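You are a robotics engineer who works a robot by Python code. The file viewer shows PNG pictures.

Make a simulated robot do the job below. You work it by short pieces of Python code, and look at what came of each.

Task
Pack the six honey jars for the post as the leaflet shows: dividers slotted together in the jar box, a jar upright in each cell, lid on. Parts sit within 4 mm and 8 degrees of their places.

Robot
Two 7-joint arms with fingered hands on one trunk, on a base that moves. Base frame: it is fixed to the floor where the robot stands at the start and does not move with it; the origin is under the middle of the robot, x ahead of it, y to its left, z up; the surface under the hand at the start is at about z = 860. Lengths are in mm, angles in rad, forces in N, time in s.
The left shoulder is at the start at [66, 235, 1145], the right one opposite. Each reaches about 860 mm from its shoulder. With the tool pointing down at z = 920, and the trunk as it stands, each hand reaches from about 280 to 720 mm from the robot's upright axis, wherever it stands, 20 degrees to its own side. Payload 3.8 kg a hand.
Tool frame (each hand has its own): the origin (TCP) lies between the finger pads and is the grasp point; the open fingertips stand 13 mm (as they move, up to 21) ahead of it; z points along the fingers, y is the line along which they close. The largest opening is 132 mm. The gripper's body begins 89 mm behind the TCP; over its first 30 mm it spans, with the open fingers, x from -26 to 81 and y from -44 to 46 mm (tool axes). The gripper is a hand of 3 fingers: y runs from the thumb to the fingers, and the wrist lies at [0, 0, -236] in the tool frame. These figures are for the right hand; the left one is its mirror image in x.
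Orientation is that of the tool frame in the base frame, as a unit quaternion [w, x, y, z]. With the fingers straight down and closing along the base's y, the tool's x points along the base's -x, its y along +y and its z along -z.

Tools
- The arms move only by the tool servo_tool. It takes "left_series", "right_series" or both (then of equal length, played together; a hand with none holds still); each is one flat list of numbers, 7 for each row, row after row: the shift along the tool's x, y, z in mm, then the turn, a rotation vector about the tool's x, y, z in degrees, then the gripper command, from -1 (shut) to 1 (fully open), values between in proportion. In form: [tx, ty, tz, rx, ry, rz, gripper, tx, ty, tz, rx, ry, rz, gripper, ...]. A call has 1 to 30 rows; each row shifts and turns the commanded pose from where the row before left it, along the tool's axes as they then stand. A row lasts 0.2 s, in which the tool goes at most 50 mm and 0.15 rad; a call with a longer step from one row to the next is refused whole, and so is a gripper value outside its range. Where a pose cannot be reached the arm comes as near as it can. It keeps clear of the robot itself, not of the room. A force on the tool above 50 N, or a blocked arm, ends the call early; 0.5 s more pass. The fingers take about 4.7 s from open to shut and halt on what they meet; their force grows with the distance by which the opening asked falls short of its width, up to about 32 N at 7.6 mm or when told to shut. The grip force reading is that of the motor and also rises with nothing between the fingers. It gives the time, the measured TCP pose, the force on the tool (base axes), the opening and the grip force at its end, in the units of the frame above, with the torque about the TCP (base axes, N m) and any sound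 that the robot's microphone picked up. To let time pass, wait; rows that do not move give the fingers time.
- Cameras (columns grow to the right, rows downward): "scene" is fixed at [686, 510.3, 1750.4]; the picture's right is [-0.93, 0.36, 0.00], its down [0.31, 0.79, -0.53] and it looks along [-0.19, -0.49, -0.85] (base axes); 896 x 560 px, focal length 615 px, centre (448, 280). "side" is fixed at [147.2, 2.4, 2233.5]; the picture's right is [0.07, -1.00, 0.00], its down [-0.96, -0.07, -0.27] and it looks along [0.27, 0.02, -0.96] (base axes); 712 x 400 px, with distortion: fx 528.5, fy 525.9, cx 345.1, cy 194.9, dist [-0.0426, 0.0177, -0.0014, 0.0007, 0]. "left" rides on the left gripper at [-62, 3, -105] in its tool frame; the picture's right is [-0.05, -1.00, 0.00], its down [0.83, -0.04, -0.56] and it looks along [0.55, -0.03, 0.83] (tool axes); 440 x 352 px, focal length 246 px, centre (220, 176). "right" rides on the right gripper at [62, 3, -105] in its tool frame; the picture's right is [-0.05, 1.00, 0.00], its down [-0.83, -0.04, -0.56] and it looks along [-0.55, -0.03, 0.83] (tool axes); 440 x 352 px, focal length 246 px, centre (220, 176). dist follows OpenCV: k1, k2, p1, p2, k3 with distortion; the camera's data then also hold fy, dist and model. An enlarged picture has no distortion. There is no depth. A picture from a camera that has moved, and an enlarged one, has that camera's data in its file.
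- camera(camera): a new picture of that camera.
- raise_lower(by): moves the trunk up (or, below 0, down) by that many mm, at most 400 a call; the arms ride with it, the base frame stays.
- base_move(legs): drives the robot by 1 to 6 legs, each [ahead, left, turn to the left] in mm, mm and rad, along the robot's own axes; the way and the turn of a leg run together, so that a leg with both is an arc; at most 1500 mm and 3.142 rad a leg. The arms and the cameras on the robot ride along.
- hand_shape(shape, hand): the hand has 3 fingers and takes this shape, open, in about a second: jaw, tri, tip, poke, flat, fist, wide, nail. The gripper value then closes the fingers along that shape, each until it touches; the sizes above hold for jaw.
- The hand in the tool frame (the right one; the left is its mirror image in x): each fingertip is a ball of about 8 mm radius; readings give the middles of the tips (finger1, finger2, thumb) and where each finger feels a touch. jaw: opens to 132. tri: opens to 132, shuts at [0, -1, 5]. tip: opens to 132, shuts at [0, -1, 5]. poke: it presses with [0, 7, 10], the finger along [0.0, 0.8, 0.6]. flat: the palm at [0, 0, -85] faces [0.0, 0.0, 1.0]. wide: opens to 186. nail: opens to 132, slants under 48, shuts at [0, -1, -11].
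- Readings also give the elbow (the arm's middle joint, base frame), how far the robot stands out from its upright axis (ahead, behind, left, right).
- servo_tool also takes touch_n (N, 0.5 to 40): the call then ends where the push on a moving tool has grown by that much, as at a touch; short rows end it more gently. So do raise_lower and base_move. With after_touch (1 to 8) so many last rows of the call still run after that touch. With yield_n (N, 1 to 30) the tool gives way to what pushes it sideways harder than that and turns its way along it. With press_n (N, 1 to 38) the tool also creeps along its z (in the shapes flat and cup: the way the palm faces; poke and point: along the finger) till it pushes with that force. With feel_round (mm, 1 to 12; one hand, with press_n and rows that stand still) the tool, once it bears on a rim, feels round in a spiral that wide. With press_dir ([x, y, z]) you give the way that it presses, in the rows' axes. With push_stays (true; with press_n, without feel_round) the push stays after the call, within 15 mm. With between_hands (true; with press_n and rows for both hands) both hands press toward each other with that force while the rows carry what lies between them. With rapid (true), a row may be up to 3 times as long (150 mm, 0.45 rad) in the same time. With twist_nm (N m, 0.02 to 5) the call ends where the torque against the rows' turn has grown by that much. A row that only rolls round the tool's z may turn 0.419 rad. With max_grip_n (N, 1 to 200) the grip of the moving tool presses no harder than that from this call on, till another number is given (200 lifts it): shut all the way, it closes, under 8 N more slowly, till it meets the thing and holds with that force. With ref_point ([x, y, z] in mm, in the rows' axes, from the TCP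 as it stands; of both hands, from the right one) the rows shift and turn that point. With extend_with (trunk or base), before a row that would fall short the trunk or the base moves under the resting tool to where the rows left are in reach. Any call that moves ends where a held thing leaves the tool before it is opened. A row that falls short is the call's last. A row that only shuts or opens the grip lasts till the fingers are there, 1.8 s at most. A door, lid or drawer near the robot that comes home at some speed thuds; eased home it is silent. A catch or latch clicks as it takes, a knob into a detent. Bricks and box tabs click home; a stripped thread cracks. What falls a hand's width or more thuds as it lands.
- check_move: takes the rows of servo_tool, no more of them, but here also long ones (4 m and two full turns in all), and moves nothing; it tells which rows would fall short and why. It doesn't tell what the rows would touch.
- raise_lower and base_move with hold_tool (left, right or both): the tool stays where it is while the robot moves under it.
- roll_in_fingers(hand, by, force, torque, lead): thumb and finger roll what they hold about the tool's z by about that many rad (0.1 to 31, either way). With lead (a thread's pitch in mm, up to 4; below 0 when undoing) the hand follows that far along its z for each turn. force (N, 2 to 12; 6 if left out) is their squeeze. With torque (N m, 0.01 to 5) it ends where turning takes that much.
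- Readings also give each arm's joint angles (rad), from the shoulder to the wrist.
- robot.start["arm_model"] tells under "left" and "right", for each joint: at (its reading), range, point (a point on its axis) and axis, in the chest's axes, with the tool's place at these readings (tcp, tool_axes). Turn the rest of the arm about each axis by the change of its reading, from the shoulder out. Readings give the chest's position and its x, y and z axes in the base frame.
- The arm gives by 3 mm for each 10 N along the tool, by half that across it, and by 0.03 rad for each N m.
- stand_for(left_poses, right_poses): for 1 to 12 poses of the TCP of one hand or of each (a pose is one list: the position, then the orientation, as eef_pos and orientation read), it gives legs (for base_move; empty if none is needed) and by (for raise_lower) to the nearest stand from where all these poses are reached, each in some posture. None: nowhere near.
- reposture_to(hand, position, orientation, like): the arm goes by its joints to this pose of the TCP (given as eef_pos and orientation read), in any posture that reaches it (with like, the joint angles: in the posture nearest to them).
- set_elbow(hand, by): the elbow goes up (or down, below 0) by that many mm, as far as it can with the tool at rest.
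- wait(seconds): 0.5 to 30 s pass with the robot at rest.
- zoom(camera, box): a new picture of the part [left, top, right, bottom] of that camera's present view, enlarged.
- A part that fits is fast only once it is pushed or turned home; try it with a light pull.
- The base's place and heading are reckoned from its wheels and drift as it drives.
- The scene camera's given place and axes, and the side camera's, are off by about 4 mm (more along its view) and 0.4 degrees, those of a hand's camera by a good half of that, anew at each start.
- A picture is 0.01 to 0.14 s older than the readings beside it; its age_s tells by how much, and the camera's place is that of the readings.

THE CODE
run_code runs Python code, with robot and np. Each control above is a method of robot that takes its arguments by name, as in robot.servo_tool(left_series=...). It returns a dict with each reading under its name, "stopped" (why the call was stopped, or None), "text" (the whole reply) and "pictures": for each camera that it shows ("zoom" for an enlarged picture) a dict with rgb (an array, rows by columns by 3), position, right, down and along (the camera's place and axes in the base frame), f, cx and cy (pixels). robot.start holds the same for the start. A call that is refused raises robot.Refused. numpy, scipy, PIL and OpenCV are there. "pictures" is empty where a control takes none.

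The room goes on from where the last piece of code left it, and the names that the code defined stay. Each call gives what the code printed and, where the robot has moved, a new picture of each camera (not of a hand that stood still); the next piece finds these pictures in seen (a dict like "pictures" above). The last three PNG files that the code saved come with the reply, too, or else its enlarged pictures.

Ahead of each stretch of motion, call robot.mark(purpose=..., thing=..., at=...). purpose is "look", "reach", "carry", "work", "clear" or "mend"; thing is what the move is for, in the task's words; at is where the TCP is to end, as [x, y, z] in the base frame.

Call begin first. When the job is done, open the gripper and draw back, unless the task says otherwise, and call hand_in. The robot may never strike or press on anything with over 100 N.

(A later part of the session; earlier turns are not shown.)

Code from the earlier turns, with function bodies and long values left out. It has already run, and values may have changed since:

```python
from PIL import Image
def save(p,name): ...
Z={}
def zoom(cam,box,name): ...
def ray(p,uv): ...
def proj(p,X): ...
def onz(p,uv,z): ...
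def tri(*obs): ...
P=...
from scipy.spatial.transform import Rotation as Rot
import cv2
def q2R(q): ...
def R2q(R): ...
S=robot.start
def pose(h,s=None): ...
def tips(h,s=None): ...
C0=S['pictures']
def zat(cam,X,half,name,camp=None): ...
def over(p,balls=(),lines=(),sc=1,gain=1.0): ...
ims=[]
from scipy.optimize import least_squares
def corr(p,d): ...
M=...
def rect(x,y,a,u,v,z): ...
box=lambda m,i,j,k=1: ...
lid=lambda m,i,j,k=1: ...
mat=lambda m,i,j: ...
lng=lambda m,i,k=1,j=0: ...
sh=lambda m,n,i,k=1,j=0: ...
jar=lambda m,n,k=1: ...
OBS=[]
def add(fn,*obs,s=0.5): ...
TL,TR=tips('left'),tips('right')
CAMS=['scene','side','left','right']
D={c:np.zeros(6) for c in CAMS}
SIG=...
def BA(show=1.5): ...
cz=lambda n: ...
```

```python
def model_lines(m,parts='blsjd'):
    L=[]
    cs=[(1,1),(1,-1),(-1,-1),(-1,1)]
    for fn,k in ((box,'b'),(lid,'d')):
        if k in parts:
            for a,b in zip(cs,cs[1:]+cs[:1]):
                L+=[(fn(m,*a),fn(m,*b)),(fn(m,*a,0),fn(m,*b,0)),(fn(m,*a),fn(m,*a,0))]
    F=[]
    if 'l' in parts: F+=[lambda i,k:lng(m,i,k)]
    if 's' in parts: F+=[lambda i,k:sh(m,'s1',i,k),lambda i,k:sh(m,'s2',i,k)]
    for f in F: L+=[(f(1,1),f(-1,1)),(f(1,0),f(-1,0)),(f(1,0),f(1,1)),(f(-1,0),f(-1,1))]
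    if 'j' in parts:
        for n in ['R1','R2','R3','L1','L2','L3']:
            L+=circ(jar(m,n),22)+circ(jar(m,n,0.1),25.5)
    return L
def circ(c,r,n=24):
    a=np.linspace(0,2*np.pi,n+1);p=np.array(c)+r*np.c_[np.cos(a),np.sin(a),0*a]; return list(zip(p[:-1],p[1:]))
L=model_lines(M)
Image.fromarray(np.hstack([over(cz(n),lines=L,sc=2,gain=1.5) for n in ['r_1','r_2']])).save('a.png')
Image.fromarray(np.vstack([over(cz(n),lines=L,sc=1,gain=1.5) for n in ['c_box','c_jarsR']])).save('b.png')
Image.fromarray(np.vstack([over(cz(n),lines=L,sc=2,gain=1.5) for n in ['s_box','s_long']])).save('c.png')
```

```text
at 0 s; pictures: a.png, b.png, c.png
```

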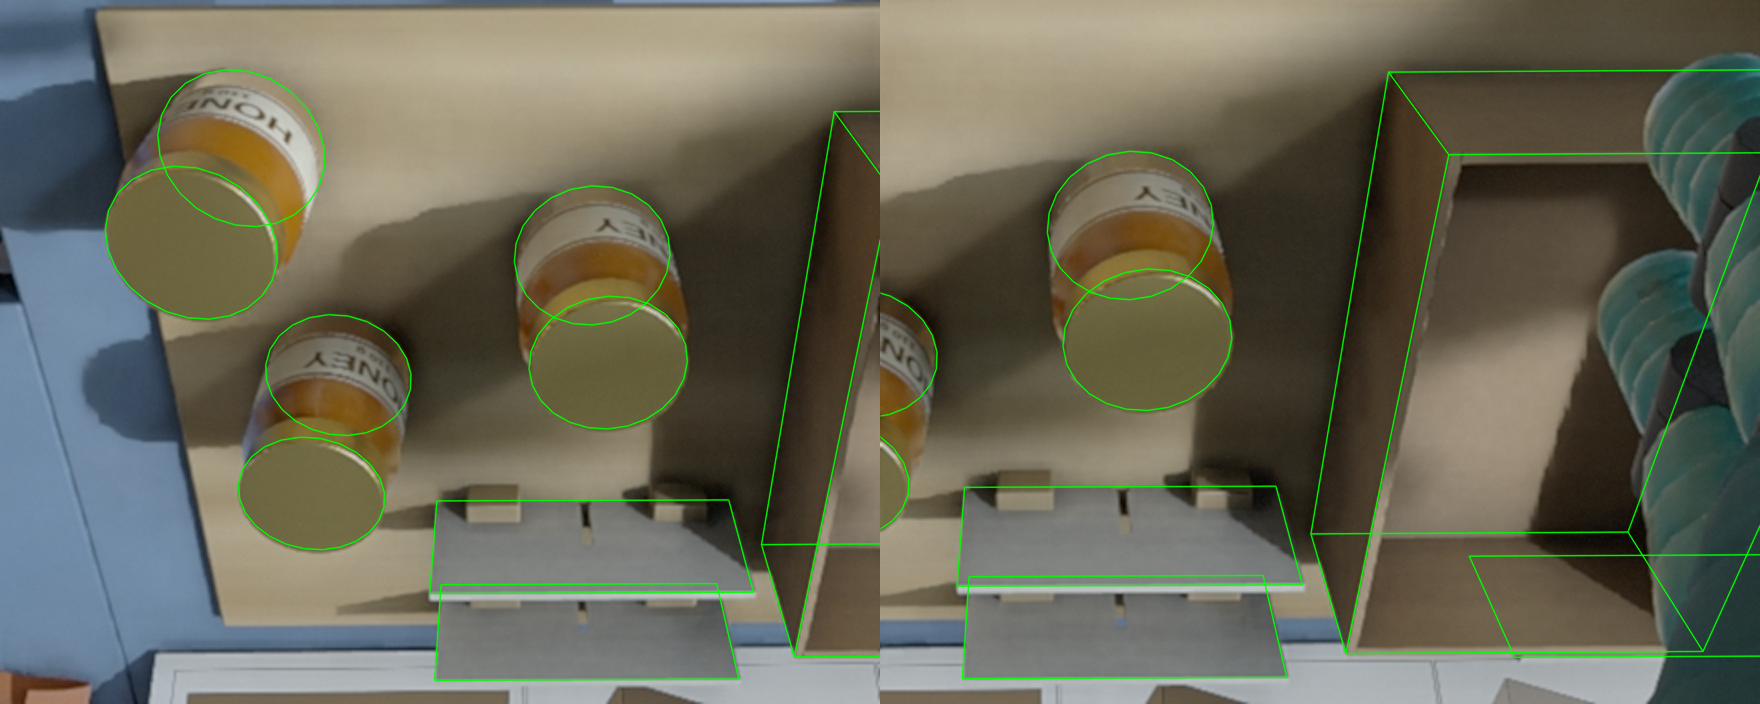

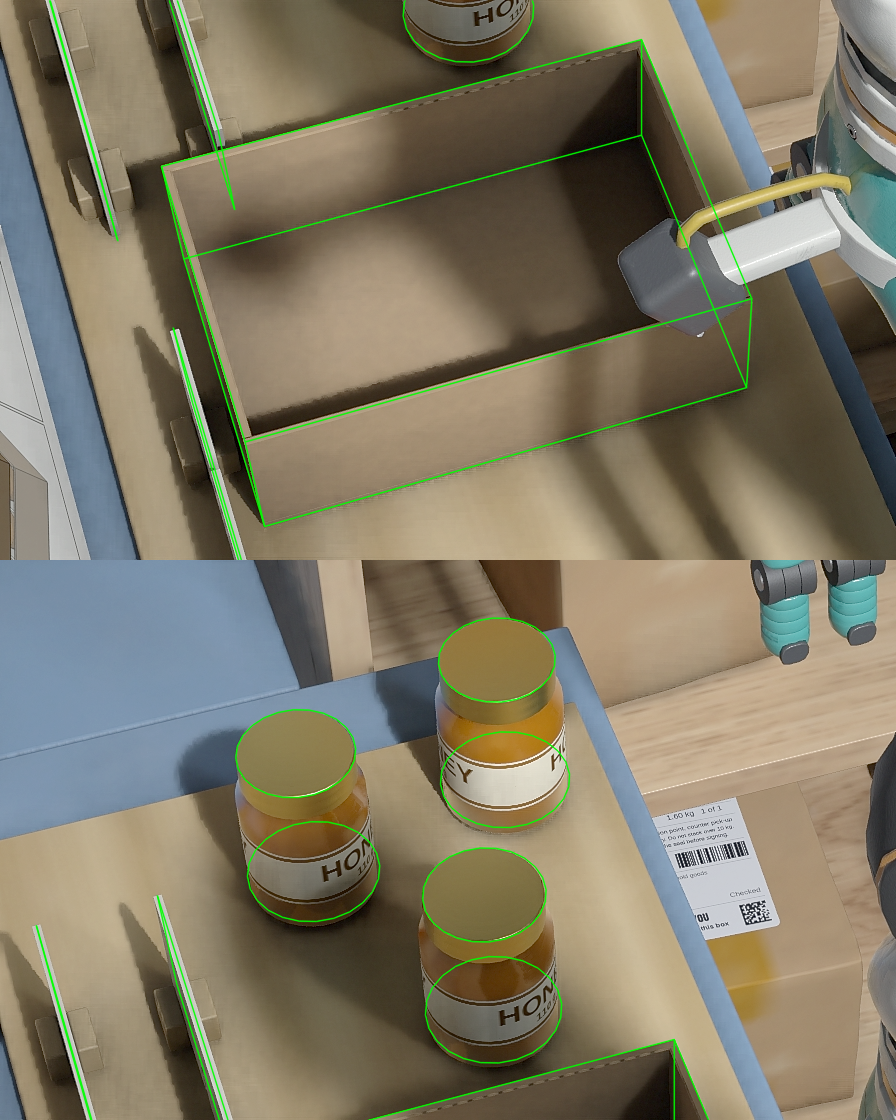

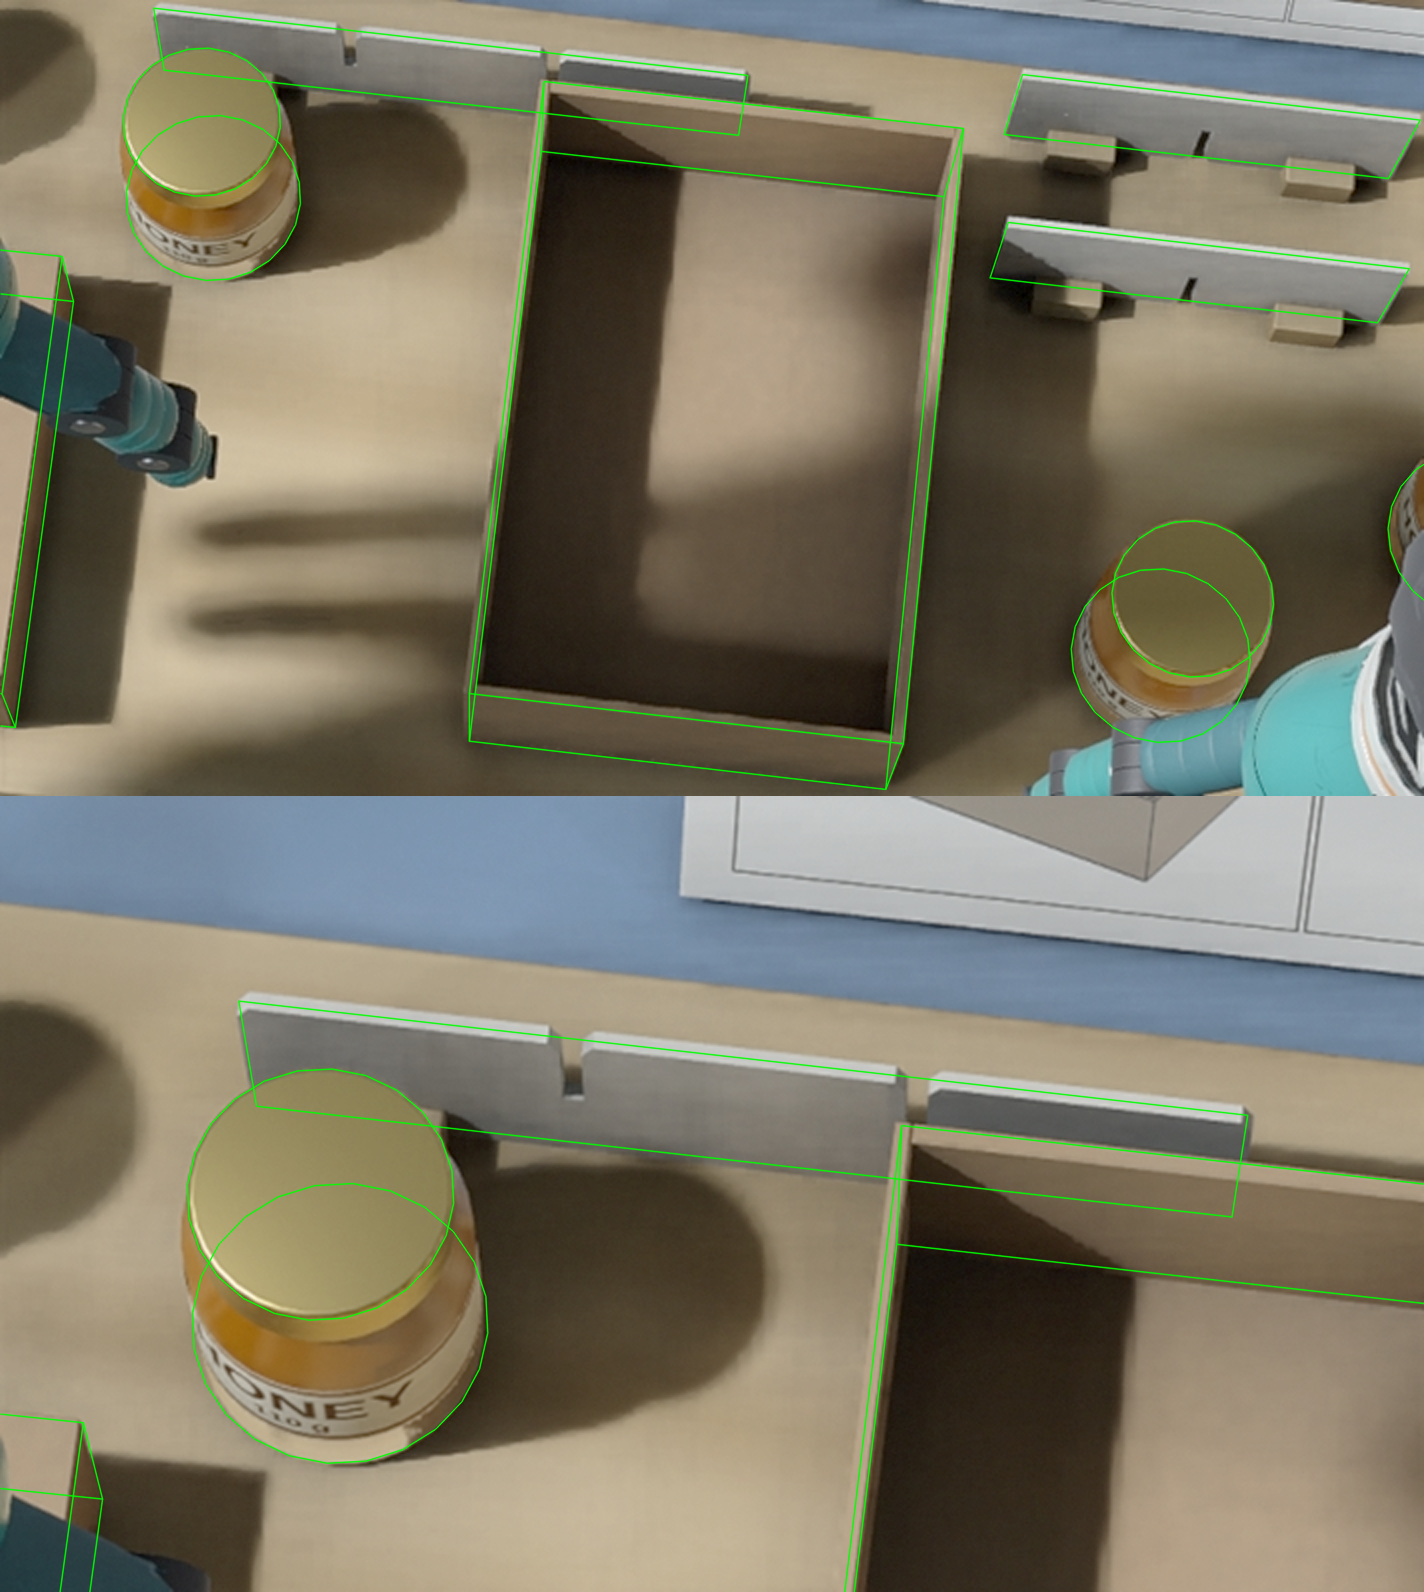

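```python
OBS[14]=(OBS[14][0],'r_2',np.array([255.,37]),0.7)
def ortho(p,O,U,V,ur,vr,res=0.15,gain=1.4,grid=None,raw=False):
    # picture right = U, picture up = V
    u=np.arange(ur[0],ur[1],res)+res/2;v=np.arange(vr[1],vr[0],-res)-res/2
    uu,vv=np.meshgrid(u,v);X=np.array(O)+uu[...,None]*np.array(U)+vv[...,None]*np.array(V)
    uv=proj(p,X.reshape(-1,3)).reshape(*uu.shape,2).astype(np.float32)-0.5
    im=cv2.remap(np.asarray(p['rgb']).astype(np.float32),uv[...,0],uv[...,1],cv2.INTER_CUBIC)
    if raw: return im,u,v
    im=np.clip(255*(np.clip(im,0,255)/255)**(1/gain),0,255).astype(np.uint8).copy()
    g=grid or 10
    for a in np.arange(np.ceil(ur[0]),ur[1]):
        x=int((a-ur[0])/res); big=a%g==0
        cv2.line(im,(x,0),(x,12 if big else (7 if a%5==0 else 4)),(255,255,0),1)
        if big: cv2.putText(im,'%d'%a,(x-10,24),0,0.38,(255,255,0),1,cv2.LINE_AA)
    for b in np.arange(np.ceil(vr[0]),vr[1]):
        y=int((vr[1]-b)/res); big=b%g==0
        cv2.line(im,(0,y),(12 if big else (7 if b%5==0 else 4),y),(255,255,0),1)
        if big:
            cv2.putText(im,'%d'%b,(14,y+4),0,0.38,(255,255,0),1,cv2.LINE_AA)
            for a in np.arange(np.ceil(ur[0]/g)*g,ur[1],g): cv2.circle(im,(int((a-ur[0])/res),y),1,(255,0,0),-1)
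    return im
def axes(a):
    c,s=np.cos(np.radians(a)),np.sin(np.radians(a)); return np.array([c,s,0]),np.array([-s,c,0])
from scipy.ndimage import gaussian_filter1d
from scipy.signal import find_peaks
def edges(p,O,U,V,ur,vr,thr=3,sig=0.25):
    # edges across U, averaged along V
    im,u,v=ortho(p,O,U,V,ur,vr,res=0.1,raw=True)
    g=gaussian_filter1d(im.mean(0),sig/0.1,axis=0,order=1)*10; a=np.linalg.norm(g,axis=1)/1.73
    k,_=find_peaks(a,height=thr,prominence=thr*0.7)
    return [(round(float(u[i]),1),int(a[i]*np.sign(g[i].sum()))) for i in k]
bu,bv=axes(M['ba']);O=np.array([M['bx'],M['by'],M['z0']+M['bH']])
zat('side',O,36,'s_box2');zat('scene',O,50,'c_box2')
for n in ['s_box2','c_box2','r_2','l_1']:
    p=cz(n);print(n)
    for s in (-1,1):
        for w in ((-50,-25),(25,50)): print('  end',s,w,edges(p,O,bu,bv,sorted((s*82,s*95)),w))
        for w in ((-80,-55),(55,80)): print('  side',s,w,edges(p,O,bv,bu,sorted((s*53,s*66)),w))
Image.fromarray(np.hstack([ortho(cz(n),O,-bv,bu,(-70,70),(-100,115),res=0.2) for n in ['s_box2','c_box2']])).save('a.png')
lu,lv=axes(M['la']);OL=lng(M,0);zat('side',OL,22,'s_long2');zat('side',(sh(M,'s1',0)+sh(M,'s2',0))/2,22,'s_short2')
ez=np.array([0,0,1.])
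i1=ortho(cz('s_long2'),OL+2*lv,-lu,ez,(-95,95),(-60,20),res=0.13)
su,sv=axes(M['s1a']);zat('right',sh(M,'s1',0,0.5),36,'r_3')
i2=ortho(cz('s_short2'),sh(M,'s1',0)+2*sv,-su,ez,(-95,95),(-60,20),res=0.13)
i3=ortho(cz('r_3'),sh(M,'s1',0)+2*sv,-su,ez,(-95,95),(-60,20),res=0.13)
Image.fromarray(np.vstack([i1,i2,i3])).save('b.png')
```

```text
s_box2
  end -1 (-50, -25) [(-92.6, 17), (-90.1, 7), (-87.3, -47)]
  end -1 (25, 50) [(-89.8, 11), (-87.1, -48)]
  side -1 (-80, -55) [(-59.8, 43), (-57.5, 3), (-56.5, -27), (-53.6, -14)]
  side -1 (55, 80) [(-61.3, -7), (-60.3, 122), (-59.3, -11), (-57.9, 16), (-57.0, -51), (-55.4, -22)]
  end 1 (-50, -25) [(86.5, 59), (89.9, -20), (93.3, 17)]
  end 1 (25, 50) [(85.6, -4), (86.7, 66), (89.1, 9), (90.1, -88), (94.2, -17)]
  side 1 (-80, -55) [(56.6, 17), (58.4, 30), (61.4, -15)]
  side 1 (55, 80) [(56.2, 15), (58.1, 87), (59.3, -6), (60.8, -41)]
c_box2
  end -1 (-50, -25) [(-90.5, 11), (-89.8, -141), (-89.1, 7), (-87.4, -29), (-86.6, -25), (-83.7, -3)]
  end -1 (25, 50) [(-87.2, -10), (-83.4, -96), (-82.5, 5)]
  side -1 (-80, -55) [(-59.6, -51), (-58.8, 5), (-57.2, 7), (-56.0, -21)]
  side -1 (55, 80) [(-62.9, -15), (-61.6, -17), (-60.8, -11), (-60.0, 167), (-59.2, -15), (-57.4, 20), (-56.3, -53)]
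  end 1 (-50, -25) [(86.7, 61), (89.8, -106)]
  end 1 (25, 50) [(86.9, 34), (90.0, -168), (91.7, -20)]
  side 1 (-80, -55) [(58.6, 4)]
  side 1 (55, 80) [(53.4, -5), (57.6, -6), (58.5, 163), (59.2, -10), (61.1, -28)]
r_2
  end -1 (-50, -25) [(-90.0, 10), (-87.3, -37)]
  end -1 (25, 50) []
  side -1 (-80, -55) [(-59.2, 15), (-57.2, 3), (-56.1, -16)]
  side -1 (55, 80) [(-65.4, -7), (-61.1, -3), (-59.6, 61), (-56.3, -58), (-54.8, 4)]
  end 1 (-50, -25) [(87.3, 24), (90.7, 22), (92.8, -27), (94.1, 29)]
  end 1 (25, 50) [(87.0, 23), (90.4, -15), (91.8, 41), (94.1, -5)]
  side 1 (-80, -55) []
  side 1 (55, 80) []
l_1
  end -1 (-50, -25) [(-93.2, -4), (-89.6, -28), (-87.0, -5)]
  end -1 (25, 50) [(-89.6, 9), (-86.9, -22)]
  side -1 (-80, -55) []
  side -1 (55, 80) []
  end 1 (-50, -25) []
  end 1 (25, 50) []
  side 1 (-80, -55) [(59.2, 37)]
  side 1 (55, 80) []
at 0 s; pictures: a.png, b.png
```

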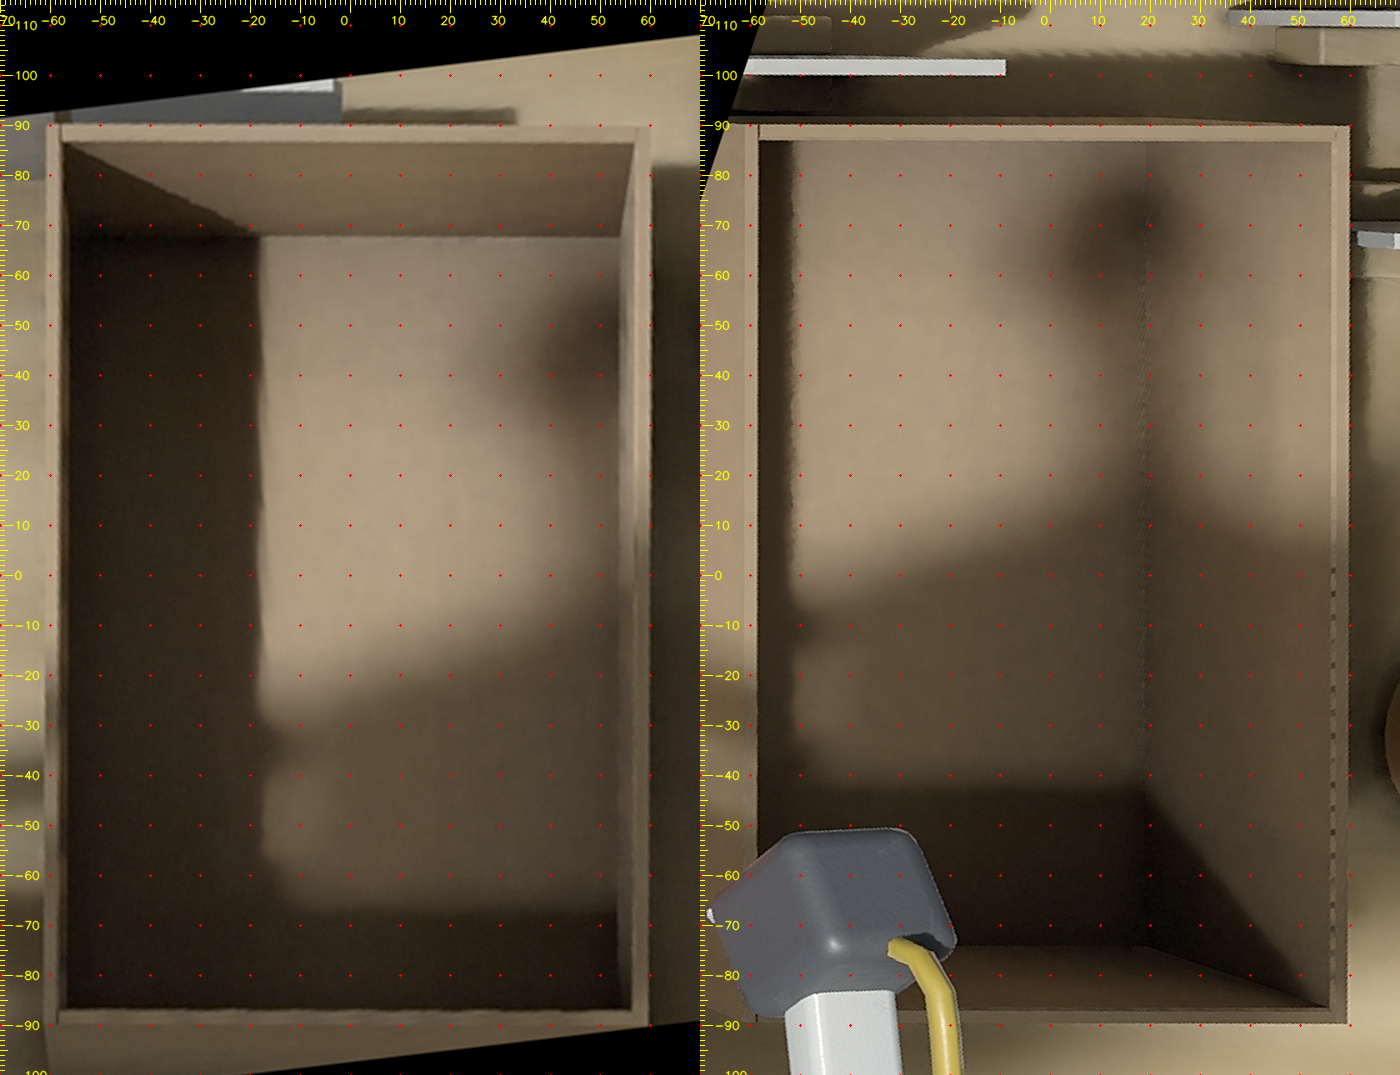

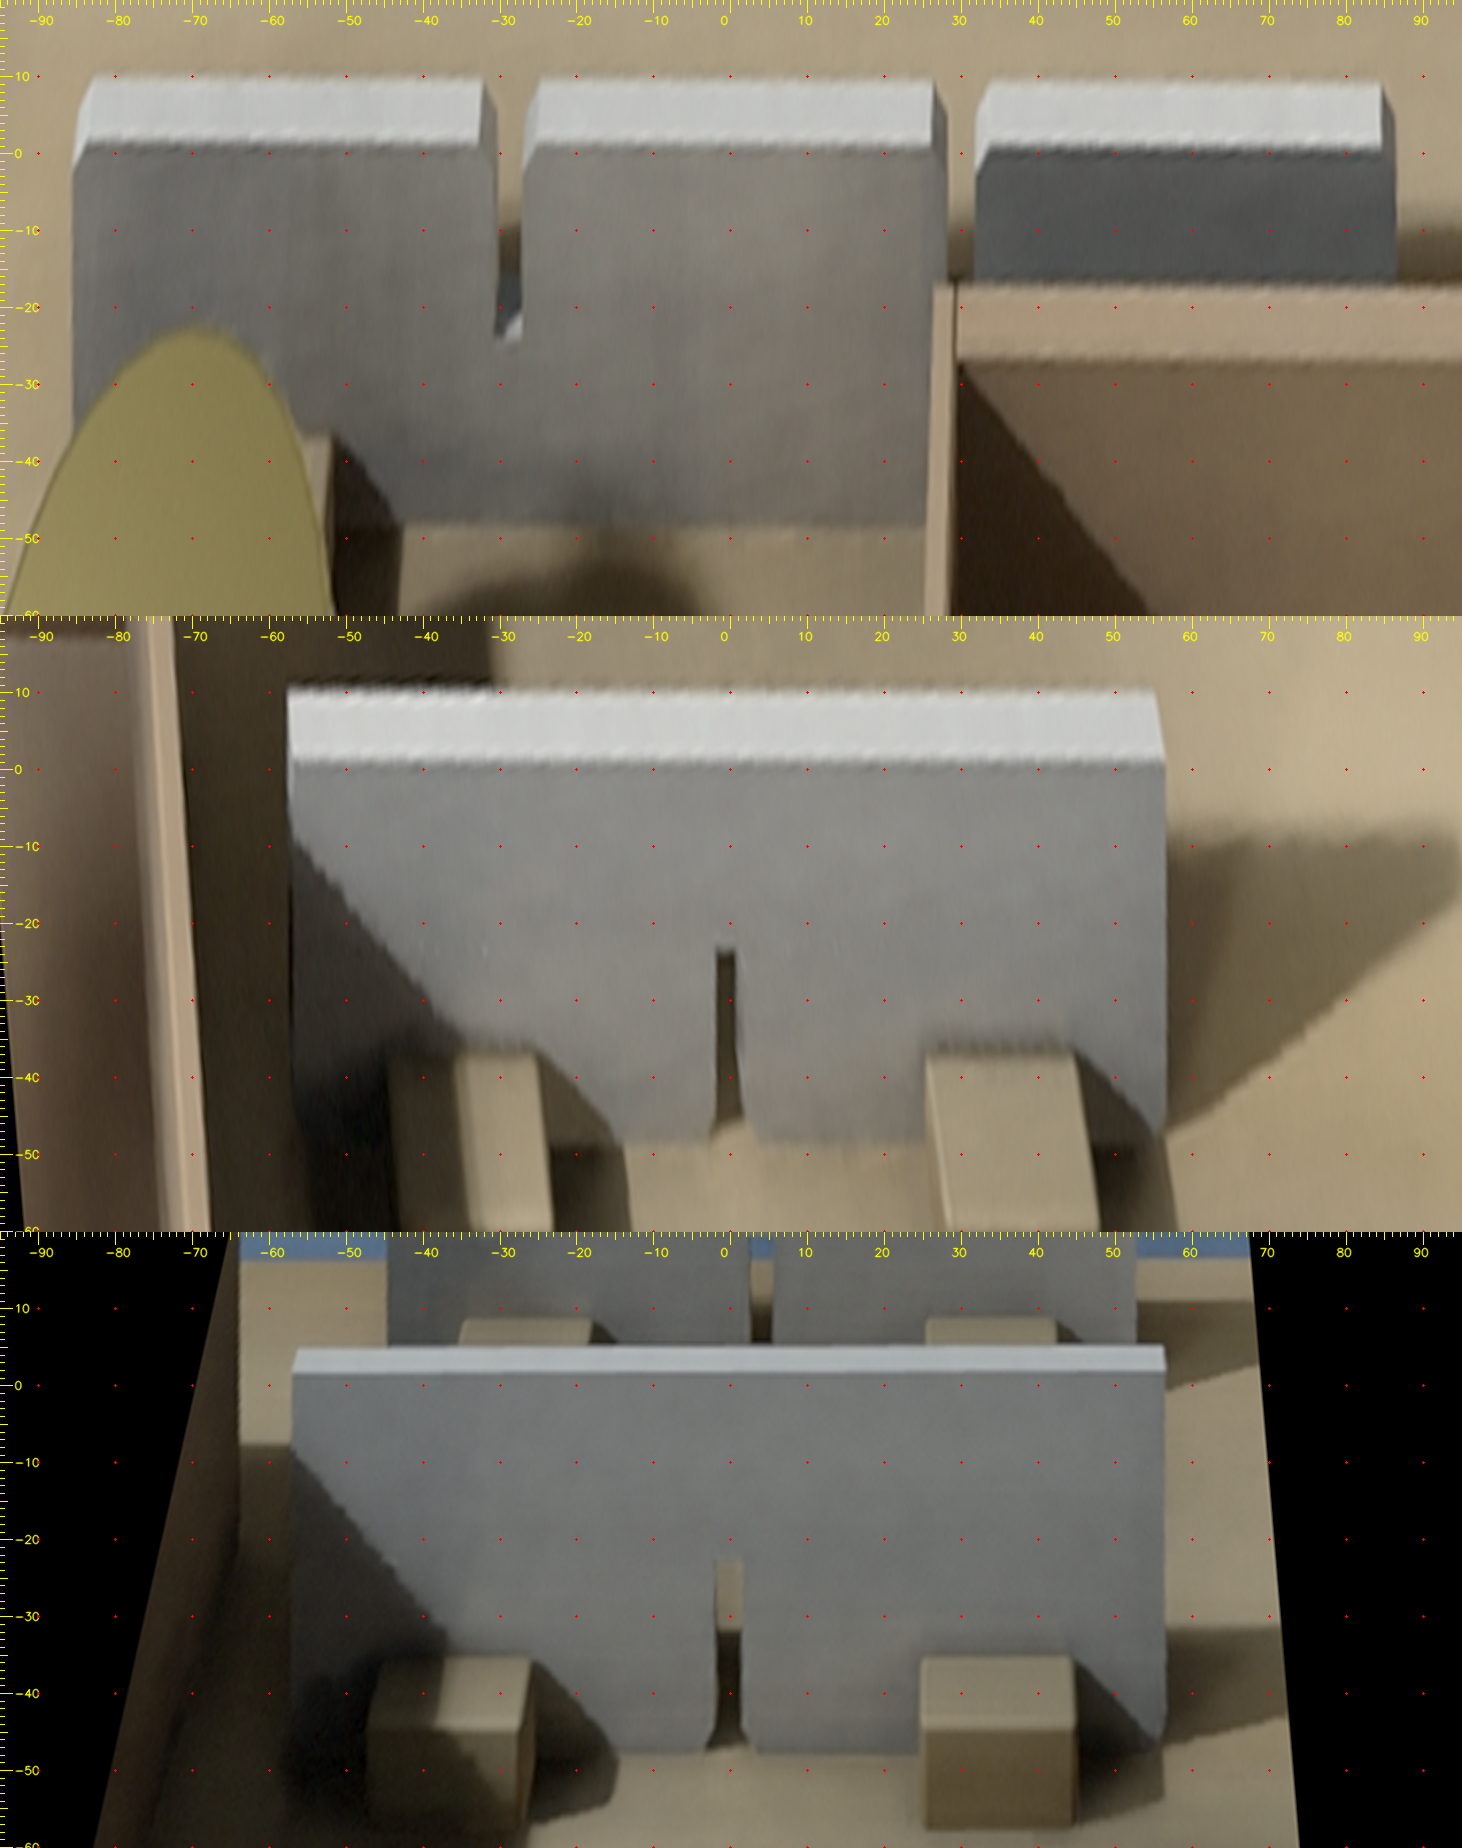

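```python
from scipy.spatial.transform import Slerp
# refine picks: left outer box edge was picked 1.5 mm inside
def repick(i,X):
    fn,n,uv,s=OBS[i]; OBS[i]=(fn,n,proj(cz(n),X),s)
for i,(fn,n,uv,s) in enumerate(OBS[:20]): print(i,n,uv,fn(M))
R0=np.array([[-1,0,0],[0,1,0],[0,0,-1.]])
def Ry(deg): return Rot.from_euler('z',deg,degrees=True).as_matrix()@R0
def gv(w,full=132): return float(np.clip(2*w/full-1,-1,1))
G={'left':1.0,'right':1.0}
def plan(h,pts,R1=None,g=None,v=38,blend=30,rspan=(0,1),start=None,nmin=2,w=0.135,gstart=0):
    p0,Ra=start or pose(h)
    R1=Ra if R1 is None else R1
    W=[p0]+[np.array(p,float) for p in pts]
    path=[W[0]]
    for i in range(1,len(W)-1):
        a,b,c=W[i-1:i+2]; la,lc=np.linalg.norm(a-b),np.linalg.norm(c-b)
        bl=blend[i-1] if hasattr(blend,'__len__') else blend
        ba,bc=bl if hasattr(bl,'__len__') else (bl,bl)
        A=b+(a-b)/la*min(ba,la*(0.95 if i==1 else .5));Cc=b+(c-b)/lc*min(bc,lc*(0.95 if i==len(W)-2 else .5))
        for t in np.linspace(0,1,15): path.append((1-t)**2*A+2*t*(1-t)*b+t*t*Cc)
    path.append(W[-1]);path=np.array(path)
    s=np.r_[0,np.cumsum(np.linalg.norm(np.diff(path,axis=0),axis=1)+1e-9)];Ltot=s[-1]
    rv=Rot.from_matrix(Ra.T@R1).as_rotvec();ang=np.linalg.norm(rv)
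    u=np.linspace(0,1,400);fr=np.clip((u-rspan[0])/(rspan[1]-rspan[0]),0,1)
    cost=np.r_[0,np.cumsum(np.maximum(np.diff(u)*Ltot/v,np.diff(fr)*ang/w)+1e-9)]
    n=max(nmin,int(np.ceil(cost[-1]+1.7))) if cost[-1]>0.5 else max(nmin,1)
    wt=np.minimum(1,np.minimum(np.arange(n)+0.8,np.arange(n)[::-1]+0.7)/2.4);tt=np.r_[0,np.cumsum(wt)]/wt.sum()
    uu=np.interp(tt*cost[-1],cost,u);ff=np.interp(uu,u,fr)
    Ps=np.c_[[np.interp(uu*Ltot,s,path[:,k]) for k in range(3)]].T
    Rs=[Ra@Rot.from_rotvec(rv*f).as_matrix() for f in ff]
    rows=[]
    for i in range(n):
        gg=G[h] if (g is None or uu[i]<gstart) else g
        rows.append(np.r_[Rs[i].T@(Ps[i+1]-Ps[i]),np.degrees(Rot.from_matrix(Rs[i].T@Rs[i+1]).as_rotvec()),gg])
    return np.array(rows)
def flat(r): return [float(round(x,4)) for x in np.ravel(r)]
def rpy(R): return Rot.from_matrix(R@R0.T).as_euler('zyx',degrees=True)
def show(h,r=None):
    r=r or S;p,R=pose(h,r)
    print('t',r['time'],h,p,'yaw,ry,rx',np.round(rpy(R),2).tolist(),'F',r[h+'_force'],'T',r[h+'_torque'],'w',r[h+'_grip_width'],'gf',r[h+'_gripper_force'],'stop',r['stopped'])
    print('   tips',r[h+'_fingertips'],'j',r[h+'_joint angles'],{k:v for k,v in r.items() if k not in robot.start})
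def run(h,rows,**kw):
    global S
    rows=np.array(rows,float).reshape(-1,7)
    r=robot.servo_tool(**{h+'_series':flat(rows)},**kw);S=r;G[h]=float(rows[-1,6]);show(h);return r
def still(h,n=1,g=None): return np.array([[0,0,0,0,0,0,G[h] if g is None else g]]*n,float)
def chk(h,rows): print(robot.check_move(**{h+'_series':flat(rows)})['text'])
def mark(purpose,thing,at): robot.mark(purpose=purpose,thing=thing,at=[float(round(a,1)) for a in at])
def longrows(h,poses):
    p,R=pose(h);rows=[]
    for q,Q in poses:
        q=np.array(q,float);rows.append(np.r_[R.T@(q-p),np.degrees(Rot.from_matrix(R.T@Q).as_rotvec()),G[h]]);p,R=q,Q
    return rows
chk('left',longrows('left',[([651,43,960],Ry(-92.7)),([651,43,910],Ry(-92.7)),([651,43,990],Ry(-92.7)),([545,-40,990],Ry(-2.7)),([545,-40,910],Ry(-2.7)),([614,110,945],Ry(0)),([635,216,945],Ry(0)),([650,323,945],Ry(0)),([650,323,1030],Ry(0)),([520,244,900],Ry(-92)),([490,-10,1030],Ry(0))]))
chk('right',longrows('right',[([605,-203,960],Ry(87.3)),([650,-205,910],Ry(87.3)),([650,-205,990],Ry(87.3)),([575,-70,990],Ry(87.3)),([515,-67,990],Ry(87.3)),([515,-67,910],Ry(87.3)),([454,-279,1030],Ry(135)),([454,-279,945],Ry(170)),([486,-67,1030],Ry(170))]))
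zoom('side',[420,170,712,400],'a')
print(onz(cz('s_long'),(341,51),866))
```

```text
0 s_box [481.  64.] [ 632.2 -103.6  926.9]
1 c_box [162. 166.] [ 632.2 -103.6  926.9]
2 r_2 [233. 327.] [ 632.2 -103.6  926.9]
3 s_box [271.  41.] [637.6  15.5 926.9]
4 c_box [243. 440.] [637.6  15.5 926.9]
5 s_box [451. 372.] [453.1 -95.5 926.9]
6 c_box [642.  41.] [453.1 -95.5 926.9]
7 r_2 [285.  76.] [453.1 -95.5 926.9]
8 s_box [233. 347.] [458.5  23.6 926.9]
9 c_box [752. 299.] [458.5  23.6 926.9]
10 l_1 [241. 269.] [458.5  23.6 926.9]
11 c_box [749. 390.] [458.5  23.6 868.3]
12 l_1 [191. 234.] [458.5  23.6 868.3]
13 c_box [265. 526.] [637.6  15.5 868.3]
14 r_2 [255.  37.] [453.1 -95.5 868.3]
15 s_box [444. 394.] [453.1 -95.5 868.3]
16 s_long [120. 103.] [654.9 128.5 918.4]
17 s_long [626. 159.] [646.9 -42.3 918.4]
18 c_long [338.  50.] [646.9 -42.3 918.4]
19 c_long [479. 545.] [654.9 128.5 868.3]
every row is in reach
left fingertips at the last pose, as now bent (base frame): [[502.0, 64.0, 1025.0], [478.0, 64.0, 1025.0], [490.0, -85.0, 1027.0]]
right hand would fall short: row 8, 9 (row 8: joint 7 at its end (1 is at the shoulder); short by 81.0 mm and 0.576 rad; another posture of the arm reaches the last pose; with extend_with the robot looks for a place from which the rows are in reach)
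right fingertips at the last pose, as now bent (base frame): [[484.0, -142.0, 1024.0], [461.0, -138.0, 1025.0], [498.0, 6.0, 1025.0]]
a 1.69 times; it has an f, cx and cy of its own 890.6 67.7 42.2 (398, 712, 3)
[700.   57.6 866. ]
at 0 s; pictures: scene, side, a.png
```

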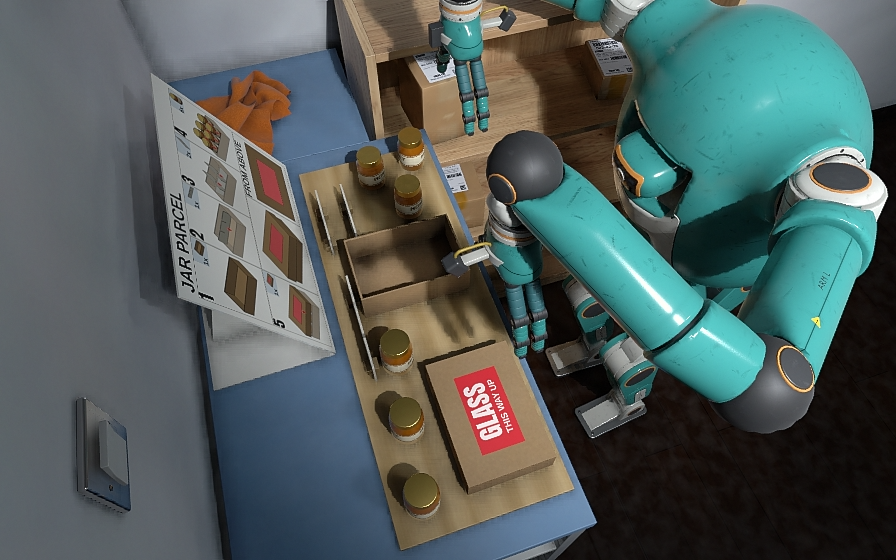

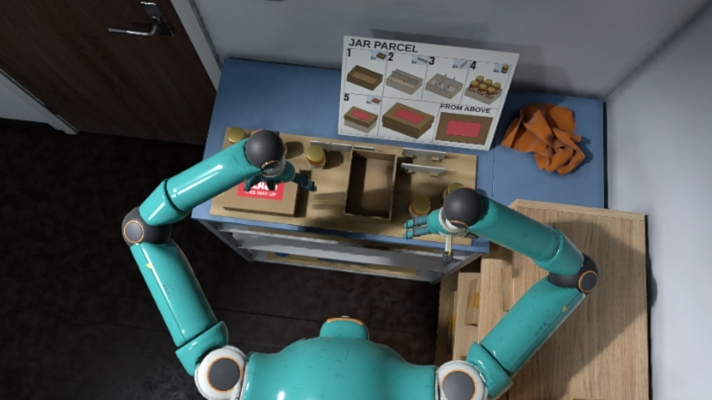

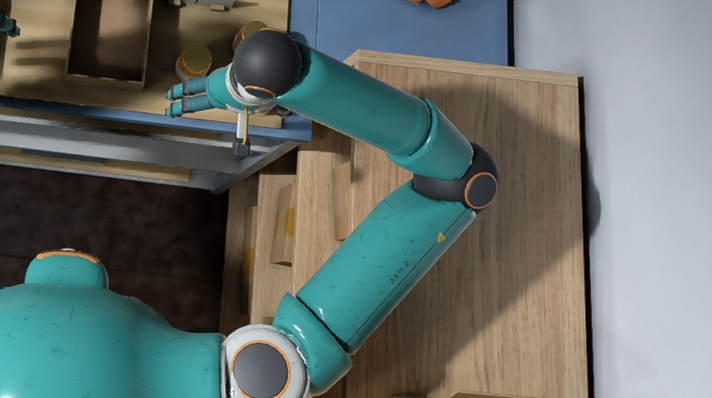

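```python
Z['a']['cam']='side';Z['scene0']=dict(C0['scene'],cam='scene');Z['side0']=dict(C0['side'],cam='side')
print('shelf corner',tri((cz('a'),(358,50)),(cz('scene0'),(363,57))))
print('leaflet top left',tri((cz('side0'),(344,35)),(cz('scene0'),(178,298))))
f=lambda u,v,z=0:O+u*bu+v*bv+z*ez
for i,X in {0:f(89.9,-60.2),1:f(89.8,-59.8),2:f(90.5,-59.5),3:f(90,60.9),4:f(90,61.3),5:f(-90.2,-59.6),6:f(-89.8,-59.4),7:f(-90.1,-59.1),8:f(-89.9,61.4),9:f(-89.7,61.6),13:f(90,61.3,-M['bH'])}.items(): repick(i,X)
OBS[10]=OBS[10][:3]+(1.5,);OBS[12]=OBS[12][:3]+(2,)
BA()
for n,O_,a,Lh in (('c_long',lng(M,0),M['la'],86),('s_long2',lng(M,0),M['la'],86)):
    u,v=axes(a);p=cz(n)
    print(n,[edges(p,O_,v,u,(-5,5),w,thr=25) for w in ((-80,-60),(-10,10),(60,80))],[edges(p,O_,u,v,sorted((s*(Lh-6),s*(Lh+4))),(-.8,.8),thr=8) for s in (-1,1)])
```

```text
shelf corner (array([ 496.9, -380.3, 1048.2]), array([2.8, 2.8]))
leaflet top left (array([ 852.5,   52.4, 1122.3]), array([0.2, 0.2]))
z0 868.6±0.9; bx 545.5±0.4; by -39.4±0.4; ba -2.7±0.1; bL 179.8±0.4; bW 121.0±0.4; bH 58.3±0.6; t 3.0±100.0; lx 651.0±0.5; ly 43.1±0.5; la 87.3±0.2; lL 171.1±0.6; dH 49.9±0.6; s1x 605.4±0.5; s1y -175.1±0.5; s1a 87.2±0.2; s2x 650.1±0.5; s2y -177.2±0.5; s2a 87.2±0.2; sL 113.6±0.3; jH 71.5±0.6; R1x 496.2±0.5; R1y -171.3±0.5; R2x 538.5±0.6; R2y -260.5±0.7; R3x 453.7±0.6; R3y -279.0±0.7; L1x 613.8±0.5; L1y 110.0±0.5; L2x 635.0±0.7; L2y 216.3±0.7; L3x 650.5±0.7; L3y 322.7±0.7; dx 520.6±0.5; dy 244.5±0.5; da 88.0±0.1; dL 187.6±0.5; dW 128.4±0.4; dHt 41.3±0.9; mx 554.9±0.6; my 27.4±0.5; ma 87.2±0.1; mL 697.6±1.0; mW 252.9±0.8
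scene [-1.24, 2.05, -4.4, 0.32, -0.0, -0.21]
side [1.32, -1.25, -2.56, -0.07, 0.16, 0.12]
left [-2.36, -0.41, -2.05, -0.05, -0.17, -0.15]
right [0.78, 2.95, -3.15, -0.01, 0.12, -0.02]
10 l_1 [241. 269.] [-2.1  0.1]
12 l_1 [191. 234.] [-2.  -0.6]
46 s_lid [467. 356.] [-2.2  0.5]
49 s_lid [488. 179.] [1.8 1. ]
68 left0 [365. 163.] [2.2 1.1]
75 st_right1 [333. 198.] [ 1.4 -1.6]
rms 0.7076603030133914
c_long [[(-1.4, 178), (1.8, -245)], [(-1.5, 155), (1.6, -162)], [(-1.6, 184), (1.5, -170)]] [[(-85.7, -14), (-84.9, 228), (-84.0, -23)], [(83.6, 18)]]
s_long2 [[(-1.5, 69), (1.6, -156)], [(-1.7, 65), (1.5, -99)], [(-1.8, 64), (1.4, -124)]] [[(-86.3, -52), (-84.6, 153)], [(83.9, 12), (85.3, -57)]]
at 0 s; pictures: none, as the robot has not moved
```

```python
mark('reach','long divider',[651,43.1,904])
rows=plan('left',[[651,43.1,1010],[651,43.1,945]],Ry(-92.7),g=gv(28),v=24,blend=[(110,50)],rspan=(0,0.85),w=0.125)
print(len(rows))
r=run('left',rows)
```

```text
17
t 3.8 left [651.9  42.5 945.4] yaw,ry,rx [-92.92, -0.01, 0.32] F [-0.4, 0.2, -0.8] T [0.0, 0.02, -0.05] w 28.6 gf 0.1 stop None
   tips [[-11.8, 22.0, 5.4], [12.0, 22.5, 5.0], [0.2, -22.7, 3.6]] j [1.969, 0.318, -1.276, 0.459, -1.562, 1.627, -2.635] {"left joints allow a turn about the tool's z of": [0.349, -5.585]}
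at 4 s; pictures: scene, left, side
```

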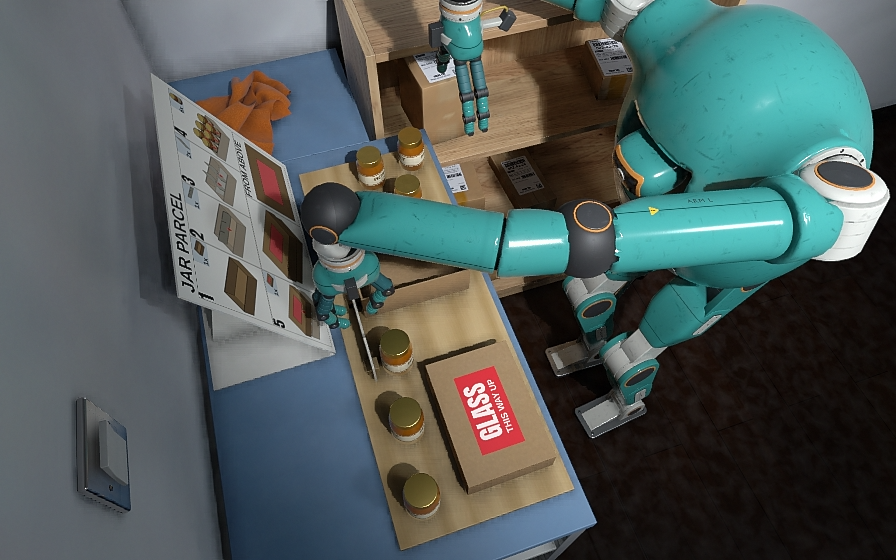

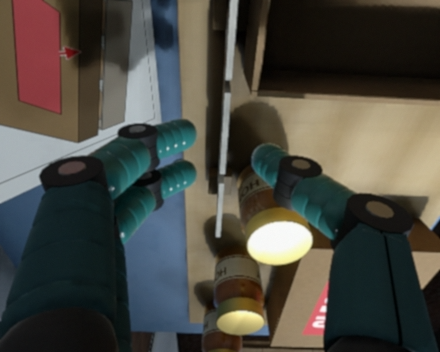

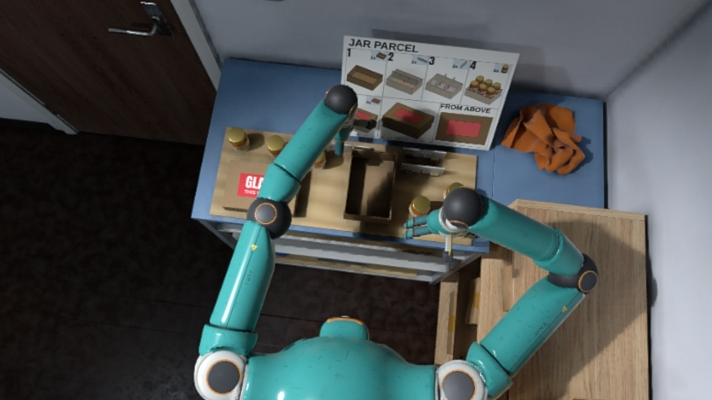

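```python
def snap(cam,name):
    p=robot.camera(camera=cam)['pictures'][cam];p['cam']=cam;Z[name]=p;C0[cam]=p;return p
def zbox(cam,b,name):
    q=robot.zoom(camera=cam,box=b)['pictures']['zoom'];q['cam']=cam;Z[name]=q;return q
C0=dict(C0)
print(S['text'])
snap('left','l1');zbox('left',[120,0,340,176],'l1a');zbox('left',[120,100,340,276],'l1b')
T1=tips('left');L=model_lines(M)
Image.fromarray(np.hstack([over(cz(n),[(t,8) for t in T1],L,sc=2,gain=1.5) for n in ['l1a','l1b']])).save('a.png')
zat('scene',T1.mean(0)+[0,0,20],45,'c1')
Image.fromarray(over(cz('c1'),[(t,8) for t in T1],[],sc=2,gain=1.5)).save('b.png')
```

```text
time: 3.8
left_eef_pos: [651.9, 42.5, 945.4]
left_orientation: [-0.002, 0.725, 0.689, 0.002]
left_force: [-0.4, 0.2, -0.8]
left_torque: [0.0, 0.02, -0.05]
left_grip_width: 28.6
left_gripper_force: 0.1
left_shape: jaw
left_fingertips: [[-11.8, 22.0, 5.4], [12.0, 22.5, 5.0], [0.2, -22.7, 3.6]]
left_joint angles: [1.969, 0.318, -1.276, 0.459, -1.562, 1.627, -2.635]
left_elbow: [384.7, 173.5, 1166.1]
right_eef_pos: [393.6, -196.0, 1083.9]
right_orientation: [0.001, 0.0, 1.0, 0.0]
right_force: [-0.2, -0.7, 0.0]
right_torque: [0.02, 0.0, -0.01]
right_grip_width: 131.7
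right_gripper_force: 0.2
right_shape: jaw
right_fingertips: [[11.7, 73.6, 5.4], [-12.7, 74.5, 5.3], [0.1, -74.4, 4.0]]
right_joint angles: [1.696, 1.185, -0.674, 2.044, 1.92, -2.011, -0.227]
right_elbow: [304.3, -450.1, 1185.1]
left joints allow a turn about the tool's z of: [0.349, -5.585]
trunk travel left (down, up): [-431.0, 51.0]
robot x, y, heading: [0.4, -1.9, -0.003]
stands out: [713.0, 280.0, 306.0, 522.0]
chest position: [20.7, -0.2, 1134.5]
chest axes: [[0.9453, 0.0, -0.3261], [0.0, 1.0, 0.0], [0.3261, 0.0, 0.9453]]
at 4 s; pictures: a.png, b.png
```

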